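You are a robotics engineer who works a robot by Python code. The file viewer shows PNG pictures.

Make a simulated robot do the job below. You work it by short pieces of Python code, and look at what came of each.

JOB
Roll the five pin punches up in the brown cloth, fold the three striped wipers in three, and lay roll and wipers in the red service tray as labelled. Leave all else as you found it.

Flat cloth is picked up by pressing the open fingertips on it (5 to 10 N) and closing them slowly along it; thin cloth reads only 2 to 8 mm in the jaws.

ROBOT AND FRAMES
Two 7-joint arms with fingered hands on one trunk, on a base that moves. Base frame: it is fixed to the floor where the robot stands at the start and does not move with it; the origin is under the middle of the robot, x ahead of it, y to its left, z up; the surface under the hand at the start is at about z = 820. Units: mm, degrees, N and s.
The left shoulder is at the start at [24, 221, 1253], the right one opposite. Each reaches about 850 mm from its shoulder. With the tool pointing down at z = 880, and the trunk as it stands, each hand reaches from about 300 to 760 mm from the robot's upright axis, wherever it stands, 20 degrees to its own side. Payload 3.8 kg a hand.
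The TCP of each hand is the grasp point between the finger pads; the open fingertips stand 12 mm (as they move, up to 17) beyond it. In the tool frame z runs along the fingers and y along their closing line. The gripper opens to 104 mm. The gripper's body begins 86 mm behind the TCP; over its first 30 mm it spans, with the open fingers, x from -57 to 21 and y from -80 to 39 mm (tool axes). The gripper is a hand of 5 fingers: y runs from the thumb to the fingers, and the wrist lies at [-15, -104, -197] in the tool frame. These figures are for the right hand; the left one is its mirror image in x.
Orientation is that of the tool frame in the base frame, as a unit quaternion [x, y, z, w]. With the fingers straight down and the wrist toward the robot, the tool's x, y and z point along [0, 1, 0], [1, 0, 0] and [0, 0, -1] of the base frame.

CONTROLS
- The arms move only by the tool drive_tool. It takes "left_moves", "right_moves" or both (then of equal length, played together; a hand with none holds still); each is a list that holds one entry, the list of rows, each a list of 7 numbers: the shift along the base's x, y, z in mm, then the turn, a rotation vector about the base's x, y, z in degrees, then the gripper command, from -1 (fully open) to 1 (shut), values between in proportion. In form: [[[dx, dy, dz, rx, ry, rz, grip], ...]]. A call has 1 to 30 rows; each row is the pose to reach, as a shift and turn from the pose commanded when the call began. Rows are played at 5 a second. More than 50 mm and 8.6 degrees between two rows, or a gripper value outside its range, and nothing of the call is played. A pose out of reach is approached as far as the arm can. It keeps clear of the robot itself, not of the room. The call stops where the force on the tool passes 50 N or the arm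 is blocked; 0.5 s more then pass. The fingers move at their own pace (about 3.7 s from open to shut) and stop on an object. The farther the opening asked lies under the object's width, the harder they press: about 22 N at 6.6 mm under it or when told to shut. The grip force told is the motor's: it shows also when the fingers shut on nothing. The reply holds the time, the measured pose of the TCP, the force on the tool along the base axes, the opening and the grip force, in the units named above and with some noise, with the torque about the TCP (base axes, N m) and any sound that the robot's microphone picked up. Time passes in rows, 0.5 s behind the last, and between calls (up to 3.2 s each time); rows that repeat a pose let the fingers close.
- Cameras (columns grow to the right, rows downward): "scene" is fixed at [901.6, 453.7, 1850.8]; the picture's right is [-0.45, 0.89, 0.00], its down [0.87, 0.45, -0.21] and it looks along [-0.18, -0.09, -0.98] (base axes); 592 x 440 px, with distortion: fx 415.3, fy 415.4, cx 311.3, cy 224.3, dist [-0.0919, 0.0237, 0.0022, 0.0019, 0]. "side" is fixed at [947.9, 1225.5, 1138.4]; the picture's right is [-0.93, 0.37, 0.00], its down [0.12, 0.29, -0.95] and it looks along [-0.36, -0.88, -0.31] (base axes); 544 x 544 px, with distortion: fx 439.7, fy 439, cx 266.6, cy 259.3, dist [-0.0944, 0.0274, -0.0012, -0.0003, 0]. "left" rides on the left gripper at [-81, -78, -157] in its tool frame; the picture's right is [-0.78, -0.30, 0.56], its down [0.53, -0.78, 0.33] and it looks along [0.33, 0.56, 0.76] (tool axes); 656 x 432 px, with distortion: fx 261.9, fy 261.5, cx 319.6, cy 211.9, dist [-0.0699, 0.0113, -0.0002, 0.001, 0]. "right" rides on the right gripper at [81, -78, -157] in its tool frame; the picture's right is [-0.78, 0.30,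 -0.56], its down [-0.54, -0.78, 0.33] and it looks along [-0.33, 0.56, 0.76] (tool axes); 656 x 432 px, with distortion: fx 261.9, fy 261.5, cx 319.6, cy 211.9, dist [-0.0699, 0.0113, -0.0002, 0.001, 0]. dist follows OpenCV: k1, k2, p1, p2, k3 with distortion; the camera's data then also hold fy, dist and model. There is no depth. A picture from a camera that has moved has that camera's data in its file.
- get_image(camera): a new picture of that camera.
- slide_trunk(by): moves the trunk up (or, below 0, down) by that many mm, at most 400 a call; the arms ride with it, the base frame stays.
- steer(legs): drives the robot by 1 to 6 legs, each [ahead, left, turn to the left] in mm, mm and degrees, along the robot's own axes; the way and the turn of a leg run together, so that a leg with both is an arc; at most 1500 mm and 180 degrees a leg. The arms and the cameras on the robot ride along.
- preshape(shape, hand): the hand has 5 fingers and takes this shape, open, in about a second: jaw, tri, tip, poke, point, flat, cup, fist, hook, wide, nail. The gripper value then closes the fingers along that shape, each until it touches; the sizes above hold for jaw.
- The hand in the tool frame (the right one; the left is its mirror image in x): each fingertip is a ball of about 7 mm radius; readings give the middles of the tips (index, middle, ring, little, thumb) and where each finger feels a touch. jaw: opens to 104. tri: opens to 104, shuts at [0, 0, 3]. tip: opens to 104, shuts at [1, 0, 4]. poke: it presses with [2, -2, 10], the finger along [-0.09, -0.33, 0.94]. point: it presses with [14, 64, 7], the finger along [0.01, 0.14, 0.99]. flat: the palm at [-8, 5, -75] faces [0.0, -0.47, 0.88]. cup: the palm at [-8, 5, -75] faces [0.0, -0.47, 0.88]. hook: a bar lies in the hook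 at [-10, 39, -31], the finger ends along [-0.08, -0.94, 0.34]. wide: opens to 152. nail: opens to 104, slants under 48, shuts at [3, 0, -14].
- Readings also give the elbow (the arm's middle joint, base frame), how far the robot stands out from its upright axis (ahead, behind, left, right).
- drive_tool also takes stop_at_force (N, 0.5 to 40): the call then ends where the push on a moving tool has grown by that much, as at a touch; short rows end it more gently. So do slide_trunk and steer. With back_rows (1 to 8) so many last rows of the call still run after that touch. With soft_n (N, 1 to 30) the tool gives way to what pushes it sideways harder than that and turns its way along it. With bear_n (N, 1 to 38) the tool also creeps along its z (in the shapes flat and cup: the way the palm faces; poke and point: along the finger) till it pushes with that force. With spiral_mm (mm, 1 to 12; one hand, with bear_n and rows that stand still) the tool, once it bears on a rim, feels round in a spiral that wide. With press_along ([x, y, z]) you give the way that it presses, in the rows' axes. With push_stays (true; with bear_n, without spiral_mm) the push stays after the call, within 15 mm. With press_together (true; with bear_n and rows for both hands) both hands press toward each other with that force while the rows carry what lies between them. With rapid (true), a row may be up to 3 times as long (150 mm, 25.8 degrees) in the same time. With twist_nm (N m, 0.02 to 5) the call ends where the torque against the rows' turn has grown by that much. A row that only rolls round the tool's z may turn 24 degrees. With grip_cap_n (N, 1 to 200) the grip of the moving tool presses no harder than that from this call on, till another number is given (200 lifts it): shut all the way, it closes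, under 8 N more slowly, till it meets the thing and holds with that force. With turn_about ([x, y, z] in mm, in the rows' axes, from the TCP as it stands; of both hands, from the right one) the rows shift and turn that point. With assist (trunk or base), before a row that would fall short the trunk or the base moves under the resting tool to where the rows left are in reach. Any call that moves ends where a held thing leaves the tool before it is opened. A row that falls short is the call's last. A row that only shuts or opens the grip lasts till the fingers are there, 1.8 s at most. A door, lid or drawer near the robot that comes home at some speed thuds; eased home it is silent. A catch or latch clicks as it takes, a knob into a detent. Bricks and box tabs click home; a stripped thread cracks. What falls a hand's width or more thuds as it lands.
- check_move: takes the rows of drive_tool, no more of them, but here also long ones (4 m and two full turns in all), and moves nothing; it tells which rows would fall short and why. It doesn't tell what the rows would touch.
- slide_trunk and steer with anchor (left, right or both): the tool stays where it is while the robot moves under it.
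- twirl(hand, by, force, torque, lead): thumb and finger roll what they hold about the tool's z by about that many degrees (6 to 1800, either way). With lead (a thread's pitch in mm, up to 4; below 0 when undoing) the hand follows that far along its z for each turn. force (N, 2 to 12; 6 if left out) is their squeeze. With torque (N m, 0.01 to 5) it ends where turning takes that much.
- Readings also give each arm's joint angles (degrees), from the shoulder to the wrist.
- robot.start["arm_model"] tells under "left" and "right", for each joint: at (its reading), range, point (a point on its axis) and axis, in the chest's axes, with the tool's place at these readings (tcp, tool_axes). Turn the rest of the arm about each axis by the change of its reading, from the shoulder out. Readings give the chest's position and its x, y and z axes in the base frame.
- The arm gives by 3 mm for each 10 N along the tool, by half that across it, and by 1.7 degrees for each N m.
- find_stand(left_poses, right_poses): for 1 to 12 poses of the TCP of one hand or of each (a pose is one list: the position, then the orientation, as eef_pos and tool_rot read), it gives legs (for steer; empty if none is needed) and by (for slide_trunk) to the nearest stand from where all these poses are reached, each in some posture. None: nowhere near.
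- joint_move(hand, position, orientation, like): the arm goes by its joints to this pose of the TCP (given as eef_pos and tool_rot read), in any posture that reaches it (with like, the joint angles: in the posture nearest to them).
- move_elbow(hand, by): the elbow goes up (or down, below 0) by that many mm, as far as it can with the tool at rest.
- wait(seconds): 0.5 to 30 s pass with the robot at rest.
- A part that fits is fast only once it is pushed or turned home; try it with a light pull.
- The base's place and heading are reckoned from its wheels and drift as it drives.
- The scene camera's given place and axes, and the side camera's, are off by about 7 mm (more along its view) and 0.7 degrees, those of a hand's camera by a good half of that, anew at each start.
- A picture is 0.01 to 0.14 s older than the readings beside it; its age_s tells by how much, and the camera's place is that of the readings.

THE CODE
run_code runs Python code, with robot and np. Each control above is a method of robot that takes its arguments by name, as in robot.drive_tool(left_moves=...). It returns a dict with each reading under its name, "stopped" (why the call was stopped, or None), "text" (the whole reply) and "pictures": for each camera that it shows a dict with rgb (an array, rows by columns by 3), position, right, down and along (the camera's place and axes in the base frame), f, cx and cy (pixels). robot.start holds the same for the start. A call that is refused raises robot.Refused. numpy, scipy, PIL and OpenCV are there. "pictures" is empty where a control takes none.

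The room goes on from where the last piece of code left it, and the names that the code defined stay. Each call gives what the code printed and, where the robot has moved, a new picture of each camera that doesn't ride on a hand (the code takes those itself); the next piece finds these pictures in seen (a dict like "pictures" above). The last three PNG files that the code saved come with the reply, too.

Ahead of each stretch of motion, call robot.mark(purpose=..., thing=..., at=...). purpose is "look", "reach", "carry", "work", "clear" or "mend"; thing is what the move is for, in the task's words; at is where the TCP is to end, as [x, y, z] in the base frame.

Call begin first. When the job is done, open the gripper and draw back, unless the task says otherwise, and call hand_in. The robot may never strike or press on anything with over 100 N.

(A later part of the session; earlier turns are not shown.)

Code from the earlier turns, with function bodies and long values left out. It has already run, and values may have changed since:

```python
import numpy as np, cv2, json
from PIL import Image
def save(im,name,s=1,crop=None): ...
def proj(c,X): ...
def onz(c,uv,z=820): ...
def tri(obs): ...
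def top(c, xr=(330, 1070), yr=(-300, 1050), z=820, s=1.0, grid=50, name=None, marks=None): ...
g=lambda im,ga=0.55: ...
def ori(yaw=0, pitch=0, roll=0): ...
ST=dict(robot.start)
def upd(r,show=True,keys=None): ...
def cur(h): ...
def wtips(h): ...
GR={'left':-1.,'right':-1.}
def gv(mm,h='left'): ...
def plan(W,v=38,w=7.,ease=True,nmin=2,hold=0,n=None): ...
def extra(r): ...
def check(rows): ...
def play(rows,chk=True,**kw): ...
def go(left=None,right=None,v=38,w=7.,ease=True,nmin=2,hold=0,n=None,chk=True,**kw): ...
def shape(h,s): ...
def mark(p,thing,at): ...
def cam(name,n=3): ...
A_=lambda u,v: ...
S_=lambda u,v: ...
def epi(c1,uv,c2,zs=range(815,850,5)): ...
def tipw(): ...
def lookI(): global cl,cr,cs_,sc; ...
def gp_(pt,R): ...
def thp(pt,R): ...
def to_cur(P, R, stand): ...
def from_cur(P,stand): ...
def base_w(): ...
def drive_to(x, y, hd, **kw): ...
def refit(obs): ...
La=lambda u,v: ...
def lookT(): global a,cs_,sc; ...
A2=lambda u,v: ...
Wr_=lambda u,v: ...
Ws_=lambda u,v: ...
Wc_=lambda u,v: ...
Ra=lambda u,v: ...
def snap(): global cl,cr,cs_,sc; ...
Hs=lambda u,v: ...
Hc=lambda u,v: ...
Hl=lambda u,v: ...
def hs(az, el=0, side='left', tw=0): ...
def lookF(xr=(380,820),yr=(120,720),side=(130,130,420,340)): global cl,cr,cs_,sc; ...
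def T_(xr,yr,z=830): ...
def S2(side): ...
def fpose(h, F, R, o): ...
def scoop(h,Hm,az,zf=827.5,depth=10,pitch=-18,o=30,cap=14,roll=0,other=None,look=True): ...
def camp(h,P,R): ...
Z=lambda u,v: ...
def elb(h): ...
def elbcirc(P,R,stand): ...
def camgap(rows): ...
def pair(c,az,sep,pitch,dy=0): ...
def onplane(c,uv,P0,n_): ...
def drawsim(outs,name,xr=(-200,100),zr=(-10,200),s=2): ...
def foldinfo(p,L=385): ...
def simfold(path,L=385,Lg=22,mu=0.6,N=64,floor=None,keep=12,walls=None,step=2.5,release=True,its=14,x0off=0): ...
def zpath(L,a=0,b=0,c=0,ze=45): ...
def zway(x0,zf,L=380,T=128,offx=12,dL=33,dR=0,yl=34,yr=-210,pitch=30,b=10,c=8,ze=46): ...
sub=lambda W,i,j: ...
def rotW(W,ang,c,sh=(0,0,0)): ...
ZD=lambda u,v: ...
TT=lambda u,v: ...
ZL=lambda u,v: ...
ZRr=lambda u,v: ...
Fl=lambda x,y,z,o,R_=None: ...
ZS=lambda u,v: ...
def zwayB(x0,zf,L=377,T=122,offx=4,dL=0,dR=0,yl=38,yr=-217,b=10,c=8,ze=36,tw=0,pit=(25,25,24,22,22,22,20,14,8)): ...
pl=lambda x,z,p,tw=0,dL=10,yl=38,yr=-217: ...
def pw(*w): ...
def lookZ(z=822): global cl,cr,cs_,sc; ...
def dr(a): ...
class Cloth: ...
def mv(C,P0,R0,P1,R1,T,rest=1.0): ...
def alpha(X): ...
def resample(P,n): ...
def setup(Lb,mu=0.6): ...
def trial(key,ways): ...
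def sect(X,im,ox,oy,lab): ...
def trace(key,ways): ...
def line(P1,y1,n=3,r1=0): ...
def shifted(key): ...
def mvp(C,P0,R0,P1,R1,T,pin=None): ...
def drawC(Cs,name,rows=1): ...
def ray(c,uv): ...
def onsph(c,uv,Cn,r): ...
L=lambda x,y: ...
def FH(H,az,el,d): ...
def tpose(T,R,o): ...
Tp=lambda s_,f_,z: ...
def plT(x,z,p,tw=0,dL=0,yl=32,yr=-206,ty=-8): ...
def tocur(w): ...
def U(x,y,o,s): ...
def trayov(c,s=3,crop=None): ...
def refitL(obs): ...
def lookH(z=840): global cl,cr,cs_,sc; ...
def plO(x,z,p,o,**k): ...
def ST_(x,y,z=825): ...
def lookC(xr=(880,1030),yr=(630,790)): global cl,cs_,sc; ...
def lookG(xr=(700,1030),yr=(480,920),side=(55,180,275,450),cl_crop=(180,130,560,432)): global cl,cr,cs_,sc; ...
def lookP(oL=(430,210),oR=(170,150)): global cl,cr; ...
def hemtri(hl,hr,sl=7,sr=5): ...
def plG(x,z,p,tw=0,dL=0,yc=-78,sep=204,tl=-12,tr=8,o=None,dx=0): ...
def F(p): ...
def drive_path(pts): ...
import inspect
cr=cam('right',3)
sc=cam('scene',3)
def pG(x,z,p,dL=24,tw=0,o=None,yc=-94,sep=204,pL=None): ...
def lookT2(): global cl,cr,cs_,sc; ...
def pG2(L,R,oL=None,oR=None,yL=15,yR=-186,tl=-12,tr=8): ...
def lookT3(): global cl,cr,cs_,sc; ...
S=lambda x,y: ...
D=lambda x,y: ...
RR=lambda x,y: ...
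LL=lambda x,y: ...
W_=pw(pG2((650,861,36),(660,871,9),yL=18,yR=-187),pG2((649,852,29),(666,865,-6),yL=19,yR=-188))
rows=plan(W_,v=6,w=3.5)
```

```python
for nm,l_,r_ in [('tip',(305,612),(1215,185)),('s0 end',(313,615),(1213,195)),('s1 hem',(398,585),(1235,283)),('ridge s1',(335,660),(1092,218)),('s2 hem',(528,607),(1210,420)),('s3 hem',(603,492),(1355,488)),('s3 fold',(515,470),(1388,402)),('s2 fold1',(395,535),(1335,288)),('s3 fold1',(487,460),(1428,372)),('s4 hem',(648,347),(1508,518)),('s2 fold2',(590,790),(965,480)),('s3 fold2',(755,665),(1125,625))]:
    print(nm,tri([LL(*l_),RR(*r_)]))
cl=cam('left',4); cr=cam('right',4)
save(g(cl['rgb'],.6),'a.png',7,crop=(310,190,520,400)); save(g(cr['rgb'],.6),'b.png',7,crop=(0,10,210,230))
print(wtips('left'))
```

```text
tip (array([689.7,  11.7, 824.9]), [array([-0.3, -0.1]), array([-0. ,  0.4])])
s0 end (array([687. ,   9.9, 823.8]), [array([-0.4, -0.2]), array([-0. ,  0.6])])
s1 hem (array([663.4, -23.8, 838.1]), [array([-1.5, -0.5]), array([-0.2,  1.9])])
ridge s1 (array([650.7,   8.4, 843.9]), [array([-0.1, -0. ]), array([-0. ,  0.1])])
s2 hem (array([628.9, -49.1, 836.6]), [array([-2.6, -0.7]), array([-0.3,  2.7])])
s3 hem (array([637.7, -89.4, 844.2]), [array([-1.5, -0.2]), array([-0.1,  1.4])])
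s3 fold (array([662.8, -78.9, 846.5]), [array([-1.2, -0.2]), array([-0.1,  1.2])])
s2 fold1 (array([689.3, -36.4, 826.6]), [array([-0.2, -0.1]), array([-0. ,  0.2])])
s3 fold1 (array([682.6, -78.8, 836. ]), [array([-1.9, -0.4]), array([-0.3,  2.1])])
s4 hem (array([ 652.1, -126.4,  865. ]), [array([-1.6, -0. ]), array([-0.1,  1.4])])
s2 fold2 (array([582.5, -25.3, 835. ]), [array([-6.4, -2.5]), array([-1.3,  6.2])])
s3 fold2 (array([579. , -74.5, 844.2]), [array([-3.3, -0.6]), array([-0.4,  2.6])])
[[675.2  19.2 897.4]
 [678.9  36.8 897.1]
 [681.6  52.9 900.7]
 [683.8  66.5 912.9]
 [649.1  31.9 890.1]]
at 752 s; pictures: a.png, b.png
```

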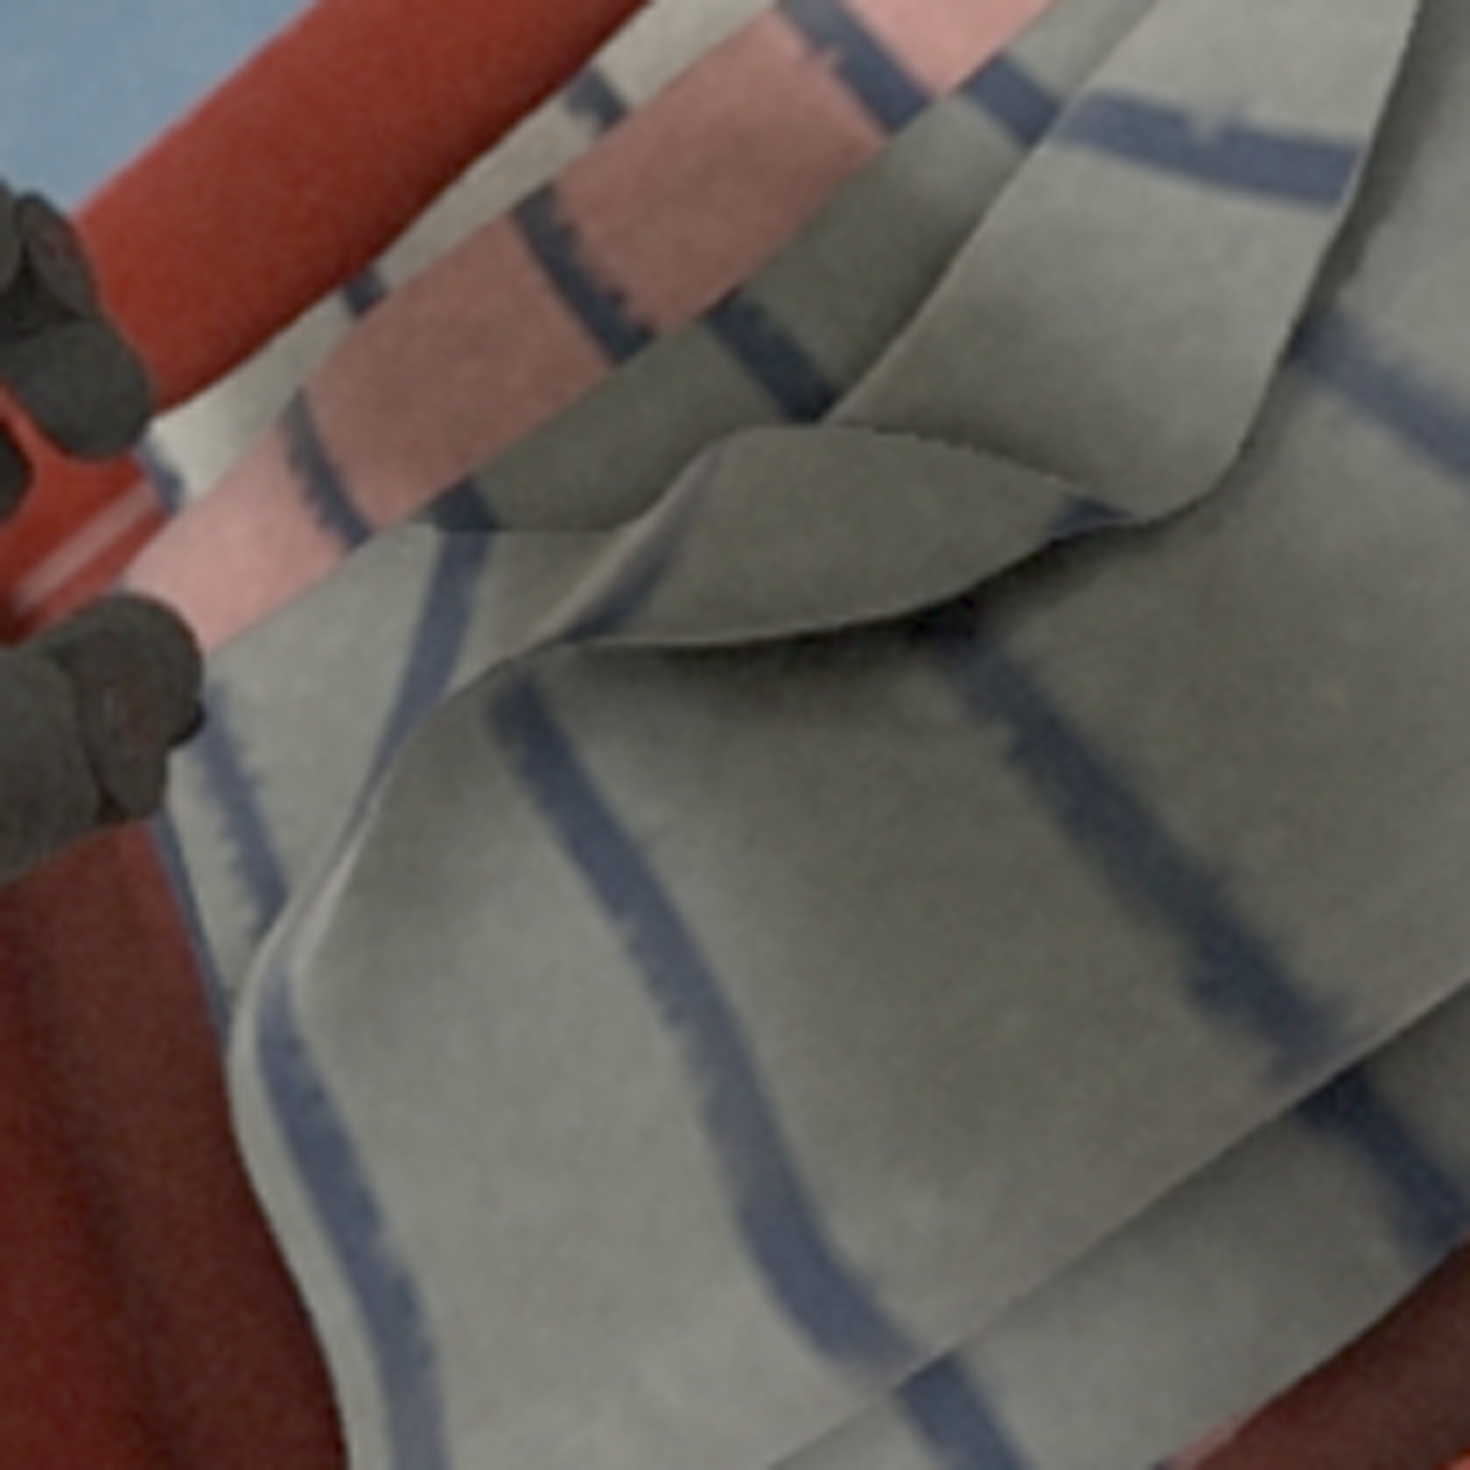

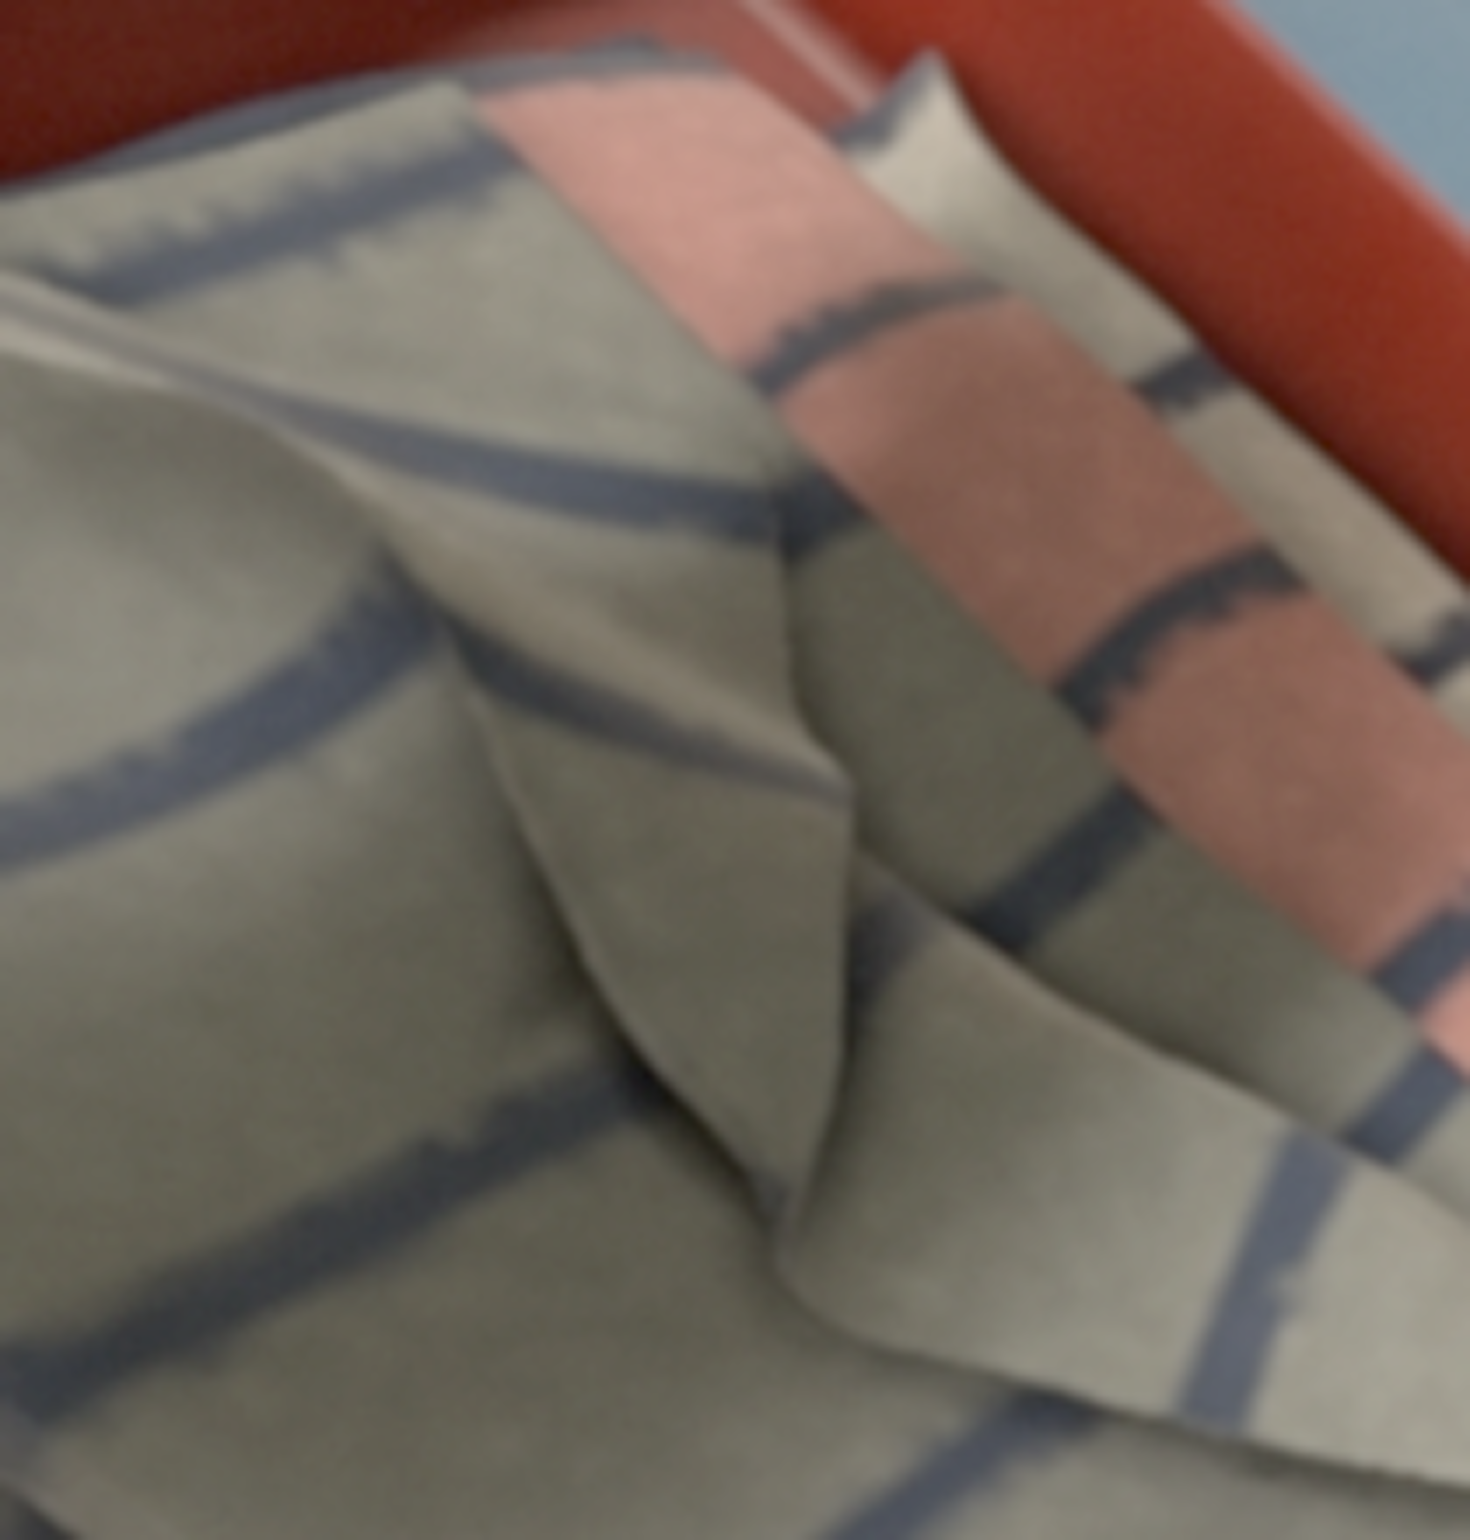

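```python
import types
fs=[k for k,v in globals().items() if isinstance(v,types.FunctionType) and v.__module__ in ('__main__',None,'builtins') or (isinstance(v,types.FunctionType) and 'preshape' in v.__code__.co_names)]
print(fs)
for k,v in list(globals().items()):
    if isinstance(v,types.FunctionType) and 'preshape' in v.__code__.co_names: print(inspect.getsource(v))
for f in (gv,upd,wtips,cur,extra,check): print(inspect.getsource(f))
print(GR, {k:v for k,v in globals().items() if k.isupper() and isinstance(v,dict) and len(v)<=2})
```

```text
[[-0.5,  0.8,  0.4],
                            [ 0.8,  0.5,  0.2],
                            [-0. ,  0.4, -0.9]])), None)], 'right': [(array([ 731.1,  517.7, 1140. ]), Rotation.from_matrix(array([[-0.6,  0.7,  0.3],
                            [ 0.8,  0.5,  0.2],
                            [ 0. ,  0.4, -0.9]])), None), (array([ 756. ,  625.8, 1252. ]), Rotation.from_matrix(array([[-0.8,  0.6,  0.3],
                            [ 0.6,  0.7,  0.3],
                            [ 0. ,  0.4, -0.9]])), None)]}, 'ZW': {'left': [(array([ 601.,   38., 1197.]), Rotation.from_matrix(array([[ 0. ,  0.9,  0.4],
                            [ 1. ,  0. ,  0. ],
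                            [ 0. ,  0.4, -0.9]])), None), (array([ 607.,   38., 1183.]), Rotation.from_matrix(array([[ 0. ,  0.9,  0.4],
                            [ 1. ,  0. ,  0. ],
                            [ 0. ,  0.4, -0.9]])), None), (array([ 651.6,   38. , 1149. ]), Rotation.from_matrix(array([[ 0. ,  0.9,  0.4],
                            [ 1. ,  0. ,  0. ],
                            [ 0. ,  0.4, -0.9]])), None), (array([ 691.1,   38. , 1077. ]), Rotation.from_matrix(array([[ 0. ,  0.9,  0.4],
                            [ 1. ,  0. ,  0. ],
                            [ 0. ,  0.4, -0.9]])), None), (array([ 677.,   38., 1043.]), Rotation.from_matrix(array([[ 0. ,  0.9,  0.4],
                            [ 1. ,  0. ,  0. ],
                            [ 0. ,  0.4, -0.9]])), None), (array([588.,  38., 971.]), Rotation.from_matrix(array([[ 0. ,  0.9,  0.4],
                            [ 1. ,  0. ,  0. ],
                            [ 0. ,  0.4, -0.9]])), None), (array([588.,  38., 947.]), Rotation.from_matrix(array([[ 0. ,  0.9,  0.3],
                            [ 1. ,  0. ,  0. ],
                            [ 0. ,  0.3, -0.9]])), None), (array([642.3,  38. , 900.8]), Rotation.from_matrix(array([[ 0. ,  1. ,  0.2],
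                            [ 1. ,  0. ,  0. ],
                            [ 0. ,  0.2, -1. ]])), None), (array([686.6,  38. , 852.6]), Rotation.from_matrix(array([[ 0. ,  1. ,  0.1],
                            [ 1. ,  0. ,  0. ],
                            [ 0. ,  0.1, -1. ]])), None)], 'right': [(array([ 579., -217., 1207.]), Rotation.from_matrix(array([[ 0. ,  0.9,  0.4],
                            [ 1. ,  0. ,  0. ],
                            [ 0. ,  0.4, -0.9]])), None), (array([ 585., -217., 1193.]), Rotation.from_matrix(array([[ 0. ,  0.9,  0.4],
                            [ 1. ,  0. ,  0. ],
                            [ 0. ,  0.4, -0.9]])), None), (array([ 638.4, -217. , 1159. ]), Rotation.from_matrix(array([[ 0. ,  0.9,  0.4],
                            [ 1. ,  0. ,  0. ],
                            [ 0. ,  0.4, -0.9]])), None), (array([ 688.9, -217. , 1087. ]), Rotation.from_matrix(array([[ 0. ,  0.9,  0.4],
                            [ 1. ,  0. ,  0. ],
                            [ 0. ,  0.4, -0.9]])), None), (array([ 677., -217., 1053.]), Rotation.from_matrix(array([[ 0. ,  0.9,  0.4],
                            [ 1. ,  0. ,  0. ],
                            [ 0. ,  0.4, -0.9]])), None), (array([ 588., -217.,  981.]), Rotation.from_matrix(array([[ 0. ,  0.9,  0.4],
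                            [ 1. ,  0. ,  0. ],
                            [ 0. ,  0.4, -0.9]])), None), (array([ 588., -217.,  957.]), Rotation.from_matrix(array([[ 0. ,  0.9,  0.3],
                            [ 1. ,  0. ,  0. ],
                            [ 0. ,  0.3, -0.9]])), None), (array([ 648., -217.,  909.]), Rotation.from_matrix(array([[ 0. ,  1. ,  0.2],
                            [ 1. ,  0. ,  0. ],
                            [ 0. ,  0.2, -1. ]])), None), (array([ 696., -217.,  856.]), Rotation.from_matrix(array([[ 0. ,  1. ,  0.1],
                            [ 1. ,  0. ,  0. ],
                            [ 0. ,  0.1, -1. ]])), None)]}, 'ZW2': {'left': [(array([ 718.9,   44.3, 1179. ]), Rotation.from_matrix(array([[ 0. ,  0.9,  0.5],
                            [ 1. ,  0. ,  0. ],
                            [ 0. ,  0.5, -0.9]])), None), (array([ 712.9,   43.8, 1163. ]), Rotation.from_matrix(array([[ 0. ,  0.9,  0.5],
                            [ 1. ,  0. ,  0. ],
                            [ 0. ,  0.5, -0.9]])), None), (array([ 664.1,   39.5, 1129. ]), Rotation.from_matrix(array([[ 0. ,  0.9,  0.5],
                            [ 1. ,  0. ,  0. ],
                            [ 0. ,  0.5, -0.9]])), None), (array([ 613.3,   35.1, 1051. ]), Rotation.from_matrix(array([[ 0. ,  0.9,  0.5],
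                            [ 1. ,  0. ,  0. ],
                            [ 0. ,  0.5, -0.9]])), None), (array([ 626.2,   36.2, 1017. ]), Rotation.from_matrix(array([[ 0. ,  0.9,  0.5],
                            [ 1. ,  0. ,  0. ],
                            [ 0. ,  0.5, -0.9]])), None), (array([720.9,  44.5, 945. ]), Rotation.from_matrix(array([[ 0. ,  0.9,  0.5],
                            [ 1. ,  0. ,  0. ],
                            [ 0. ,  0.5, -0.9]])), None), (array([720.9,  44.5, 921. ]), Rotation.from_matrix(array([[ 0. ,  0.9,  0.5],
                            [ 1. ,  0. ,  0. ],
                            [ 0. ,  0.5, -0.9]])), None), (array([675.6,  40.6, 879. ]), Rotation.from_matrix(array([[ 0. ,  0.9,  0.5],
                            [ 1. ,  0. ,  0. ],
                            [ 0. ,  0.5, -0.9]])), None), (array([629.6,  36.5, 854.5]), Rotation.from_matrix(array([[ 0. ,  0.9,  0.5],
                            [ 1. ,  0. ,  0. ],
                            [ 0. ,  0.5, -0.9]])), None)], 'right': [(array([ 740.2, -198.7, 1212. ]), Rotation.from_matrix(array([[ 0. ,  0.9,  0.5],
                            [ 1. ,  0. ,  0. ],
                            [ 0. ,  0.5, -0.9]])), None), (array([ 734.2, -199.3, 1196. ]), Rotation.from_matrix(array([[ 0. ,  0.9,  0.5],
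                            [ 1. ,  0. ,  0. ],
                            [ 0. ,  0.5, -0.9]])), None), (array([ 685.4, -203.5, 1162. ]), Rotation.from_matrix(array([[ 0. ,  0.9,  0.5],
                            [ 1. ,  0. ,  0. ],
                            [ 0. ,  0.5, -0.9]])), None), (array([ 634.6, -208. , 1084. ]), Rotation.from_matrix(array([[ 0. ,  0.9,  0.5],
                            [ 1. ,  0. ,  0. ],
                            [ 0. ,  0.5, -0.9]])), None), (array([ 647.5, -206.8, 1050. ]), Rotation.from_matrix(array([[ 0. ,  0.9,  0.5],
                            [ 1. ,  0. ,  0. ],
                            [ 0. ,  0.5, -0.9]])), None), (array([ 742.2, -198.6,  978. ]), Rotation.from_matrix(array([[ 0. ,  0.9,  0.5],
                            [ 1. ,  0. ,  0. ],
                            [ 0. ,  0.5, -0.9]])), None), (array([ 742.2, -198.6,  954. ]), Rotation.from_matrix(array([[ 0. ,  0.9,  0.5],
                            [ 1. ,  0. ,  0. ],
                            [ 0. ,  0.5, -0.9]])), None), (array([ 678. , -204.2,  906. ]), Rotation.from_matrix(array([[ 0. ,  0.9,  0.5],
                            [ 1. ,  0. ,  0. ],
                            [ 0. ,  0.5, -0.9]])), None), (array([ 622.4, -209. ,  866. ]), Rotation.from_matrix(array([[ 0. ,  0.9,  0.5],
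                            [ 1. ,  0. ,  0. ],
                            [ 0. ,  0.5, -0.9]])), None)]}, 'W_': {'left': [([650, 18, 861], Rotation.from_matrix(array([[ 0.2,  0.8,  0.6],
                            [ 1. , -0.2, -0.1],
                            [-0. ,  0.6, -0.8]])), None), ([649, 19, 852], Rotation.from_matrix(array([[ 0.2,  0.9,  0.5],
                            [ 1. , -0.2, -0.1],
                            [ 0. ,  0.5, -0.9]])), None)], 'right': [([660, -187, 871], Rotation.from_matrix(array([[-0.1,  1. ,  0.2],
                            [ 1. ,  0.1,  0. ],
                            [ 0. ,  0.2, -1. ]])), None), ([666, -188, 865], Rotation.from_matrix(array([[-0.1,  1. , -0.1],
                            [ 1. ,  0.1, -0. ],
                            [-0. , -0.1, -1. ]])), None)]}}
at 752 s; pictures: none, as the robot has not moved
```

```python
mark('reach','grey wiper',[670,9,850])
print(ST['left_shape'])
shape('left','poke')
P,R=cur('left'); T=wtips('left'); print(np.round(R.inv().apply(T-P),1))
Rp=ori(-12,10,14)
def kp(T,R=Rp): # TCP for poke's press point at T
    return np.array(T,float)-R.apply([-2,-2,10])
tt=R.inv().apply(T-P)
print('at start',np.round(kp([670,9,833])+Rp.apply(tt)))
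print('at end',np.round(kp([695,50,833])+Rp.apply(tt)))
print('finger dir',Rp.apply([0.09,-0.33,0.94]))
print('cam',kp([670,9,833])+Rp.apply([-81,-78,-157]), cur('right')[0]+cur('right')[1].apply([81,-78,-157]))
```

```text
jaw
left poke [[-2.3, 4.2, 3.9], [8.9, -3.0, -45.0], [24.8, -8.2, -51.2], [38.5, -8.5, -55.7], [-11.4, 1.1, -39.1]]
[[ -2.3   4.2   3.9]
 [  8.9  -3.  -45. ]
 [ 24.8  -8.2 -51.2]
 [ 38.5  -8.5 -55.7]
 [-11.4   1.1 -39.1]]
at start [[675.   6. 840.]
 [659.   9. 888.]
 [656.  24. 897.]
 [658.  36. 904.]
 [660. -10. 878.]]
at end [[700.  47. 840.]
 [684.  50. 888.]
 [681.  65. 897.]
 [683.  77. 904.]
 [685.  31. 878.]]
finger dir [-0.1  0.4 -0.9]
cam [544.9 -80.2 960.7] [ 594.6 -116.9 1029.8]
at 754 s; pictures: scene, side
```

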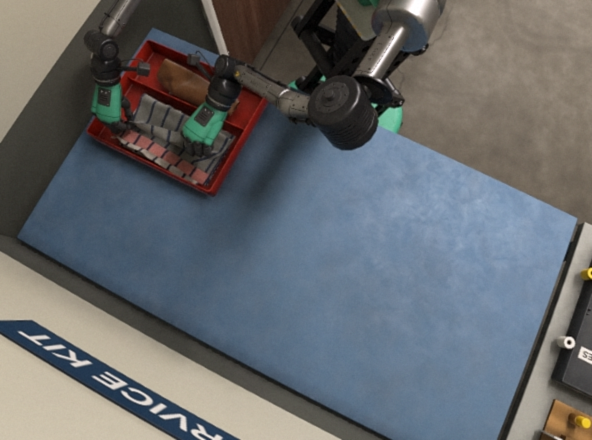

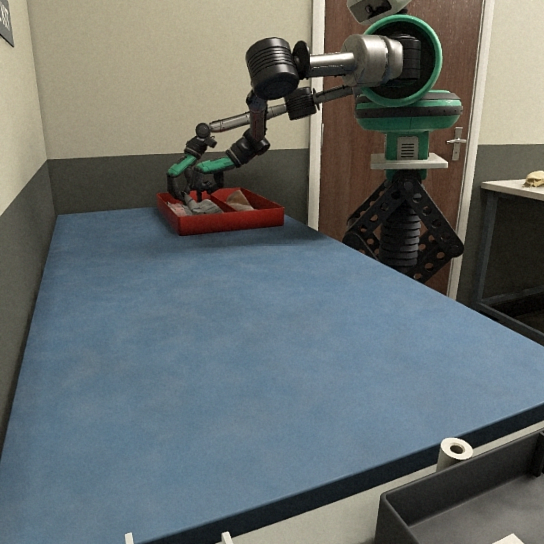

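```python
Rp=ori(-12,10,10)
def kc(C,R=None): # TCP for the index ball centre at C
    R=Rp if R is None else R
    return np.array(C,float)-R.apply([-2.3,4.2,3.9])
rows=plan({'left':[(kc([673,12,880]),Rp,None),(kc([673,10,858]),Rp,None)]},v=12,w=4); print(camgap(rows))
play(rows)
cl=cam('left',3); cr=cam('right',3)
def ovp(c,pts,s,crop,gam=.6):
    im=cv2.resize(g(c['rgb'],gam),None,fx=s,fy=s,interpolation=cv2.INTER_CUBIC)
    for p in pts:
        q=(proj(c,np.array(p,float))+.5)*s-.5; cv2.circle(im,tuple(int(round(v)) for v in q),4,(0,255,0),-1,cv2.LINE_AA)
    return im[crop[1]*s:crop[3]*s,crop[0]*s:crop[2]*s]
I=wtips('left')[0]; print(I)
pts=[I,[I[0],I[1],840],[I[0],I[1],833]]
Image.fromarray(np.hstack([ovp(cl,pts,5,(270,190,470,390)),ovp(cr,pts,5,(0,0,180,200))])).save('a.png')
```

```text
(array([108.,  95.,  84.,  75.,  76.,  80.,  82.]), array([216., 211., 206., 203., 201., 200., 200.]))
  > left joints allow a turn about the tool's z of: [70.0, -100.0]
left W [668.8  12.9 862.3] ypr [-11.9  10.1  10.1] F [-0.4, -0.2, -0.1] open 0.0 gf 0.1 q [87, 26, -118, 93, 34, -79, 107] elb [ 577.  317. 1206.]
[669.5  11.6 859.3]
at 756 s; pictures: scene, side, a.png
```

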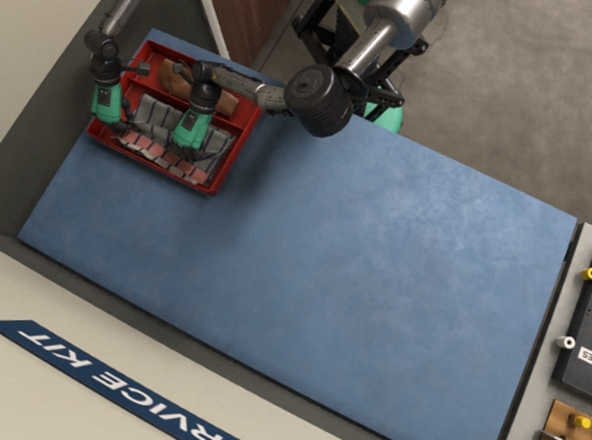

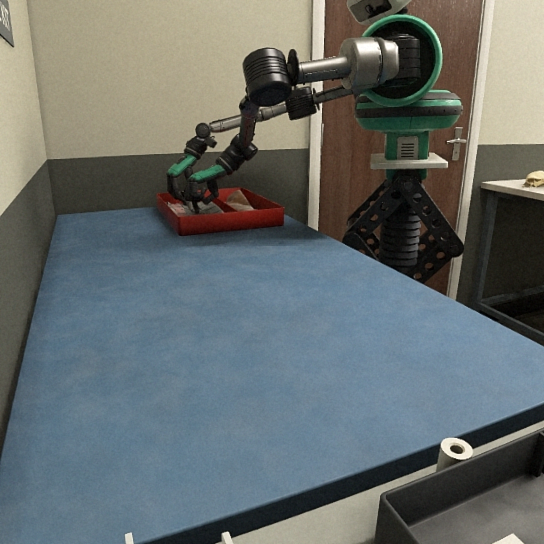

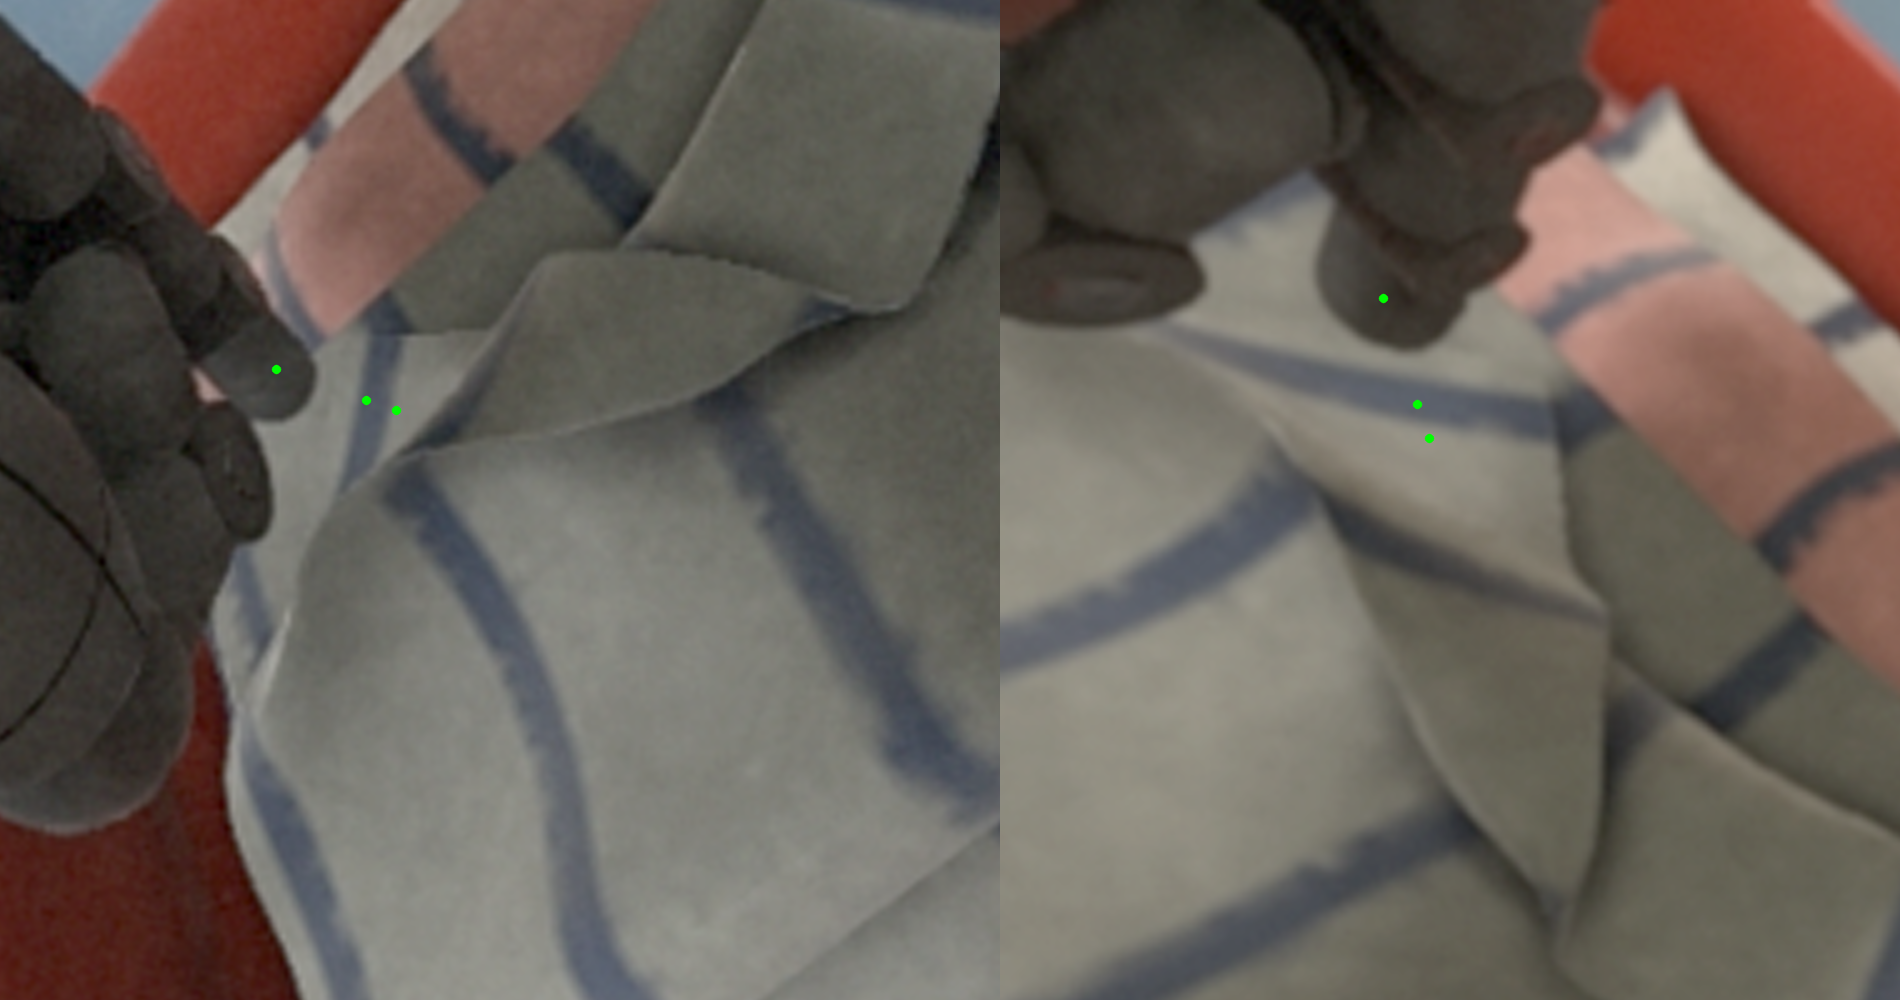

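```python
P,R=cur('left'); off=R.inv().apply(wtips('left')[0]-P); print(off)
def kc(C,R=None):
    R=Rp if R is None else R
    return np.array(C,float)-R.apply(off)
Rp=ori(-14,10,9)
rows=plan({'left':[(kc([673,6,846]),Rp,None),(kc([673,6,829]),Rp,None)]},v=4,w=4,ease=False); print(camgap(rows))
mark('reach','grey wiper',kc([673,6,835]))
play(rows,stop_at_force=2.0)
cl=cam('left',2); cr=cam('right',2)
I=wtips('left')[0]; print(I, ST.get('left_touch'))
Image.fromarray(np.hstack([ovp(cl,[I],5,(270,190,470,390)),ovp(cr,[I],5,(0,0,180,200))])).save('a.png')
```

```text
[-1.6  0.5  2.9]
(array([ 83.,  84.,  86.,  89.,  91.,  94.,  97., 100.]), array([198., 197., 196., 196., 196., 197., 197., 198.]))
  > left joints allow a turn about the tool's z of: [70.0, -90.0]
  > stopped in row 8 (left hand): the force on the tool changed by as much as was asked; the commanded pose now lies on the row's line, as far along as the tool got
STOPPED stopped in row 8 (left hand): the force on the tool changed by as much as was asked; the commanded pose now lies on the row's line, as far along as the tool got
left W [672.7   7.3 835.4] ypr [-13.9  10.    9.1] F [0.1, -0.6, 1.0] open 0.0 gf 0.1 q [84, 25, -119, 89, 32, -74, 108] elb [ 573.  311. 1193.]
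[673.1   6.  832.3] [None, None, None, None, [-4.2, -38.0, 10.8]]
at 759 s; pictures: scene, side, a.png
```

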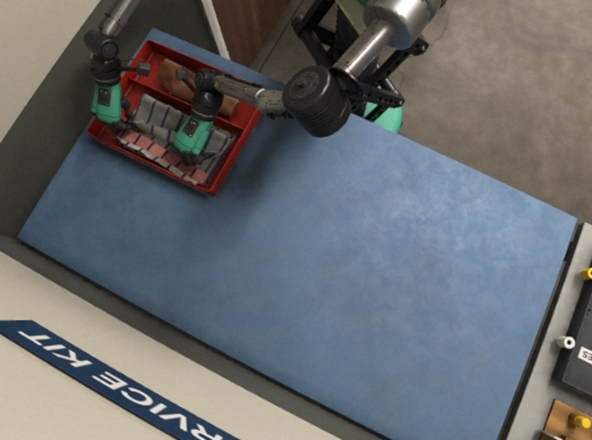

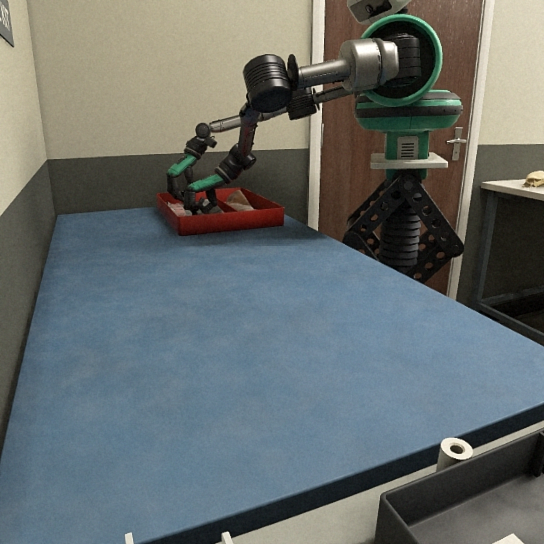

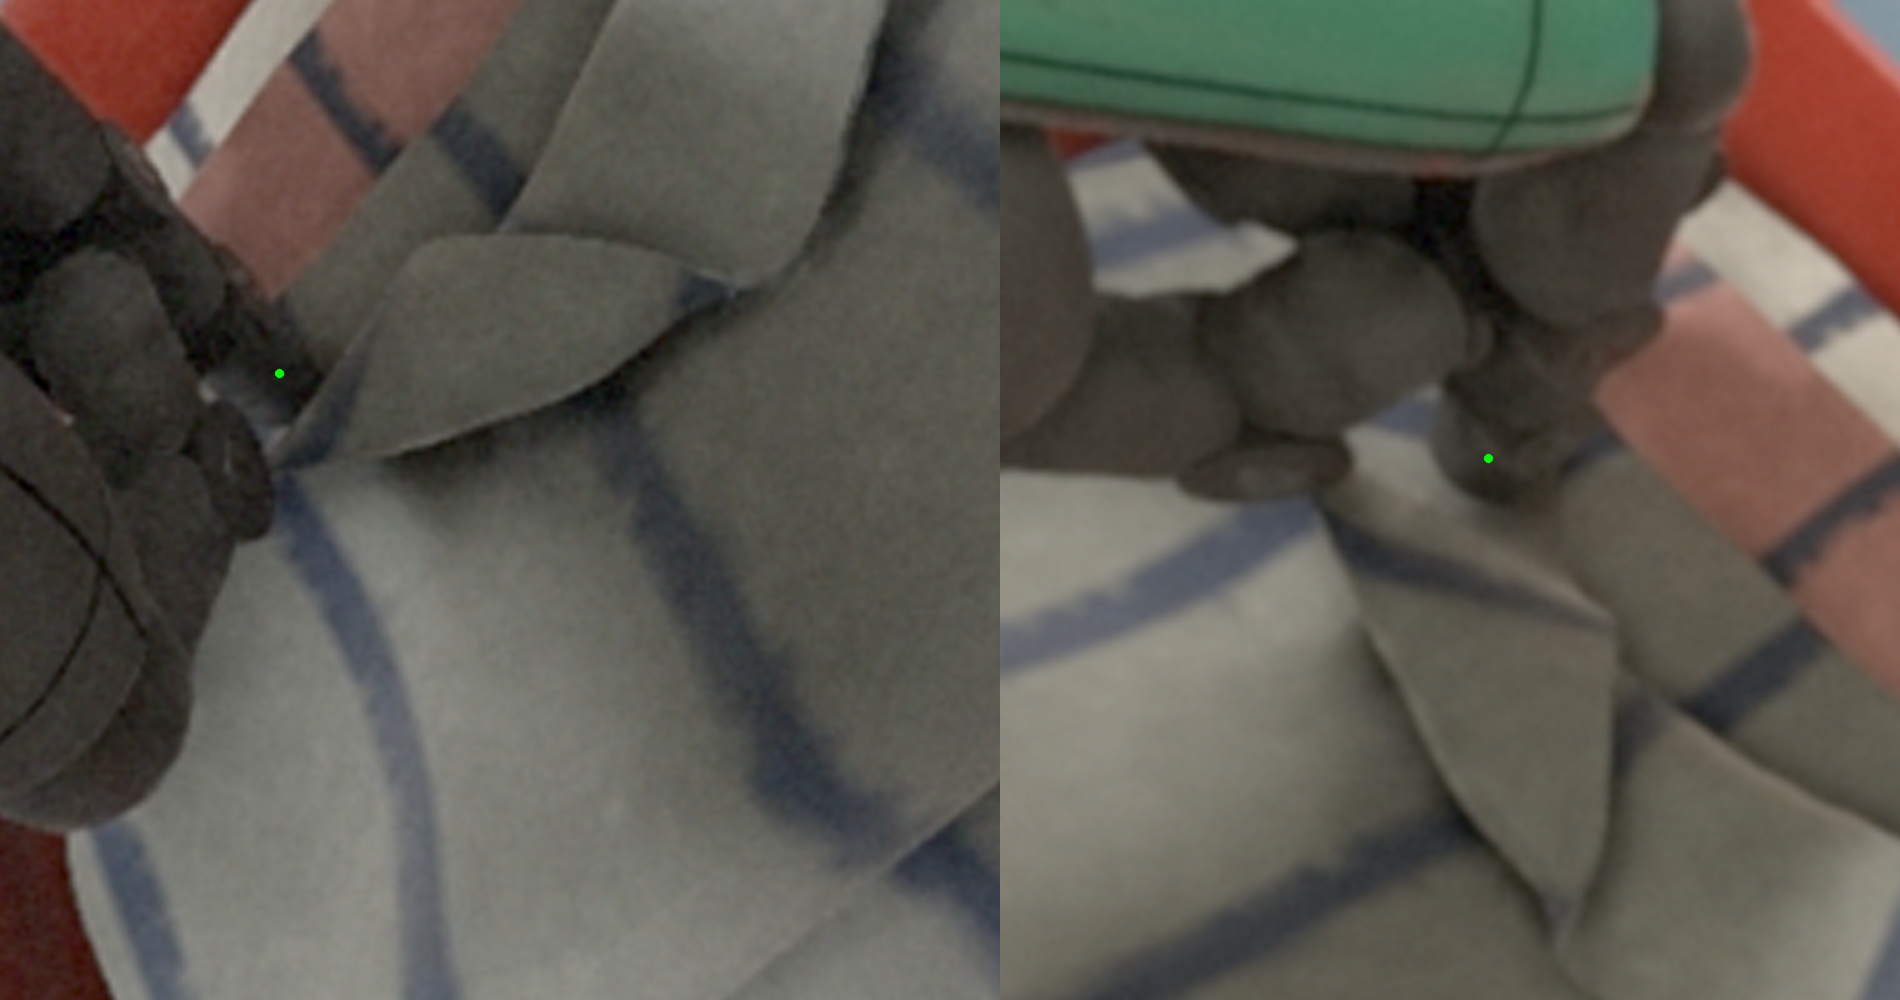

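```python
P,R=cur('left')
mark('work','grey wiper',P+[21,32,0])
rows=plan({'left':[(P+[0,0,0],R,None),(P+[12,14,0],R,None),(P+[21,32,0],R,None)]},v=4,w=4)
play(rows,bear_n=3,press_along=[0,0,-1])
print(wtips('left')[0]); lookT3()
```

```text
> left joints allow a turn about the tool's z of: [60.0, -100.0]
left W [693.1  38.7 833.2] ypr [-13.9  10.1   9. ] F [-0.9, -1.8, 3.0] open 0.0 gf 0.0 q [84, 31, -120, 92, 29, -72, 107] elb [ 579.  341. 1196.]
[686.9  37.6 831.6]
at 762 s; pictures: scene, side, a.png, b.png, c.png
```

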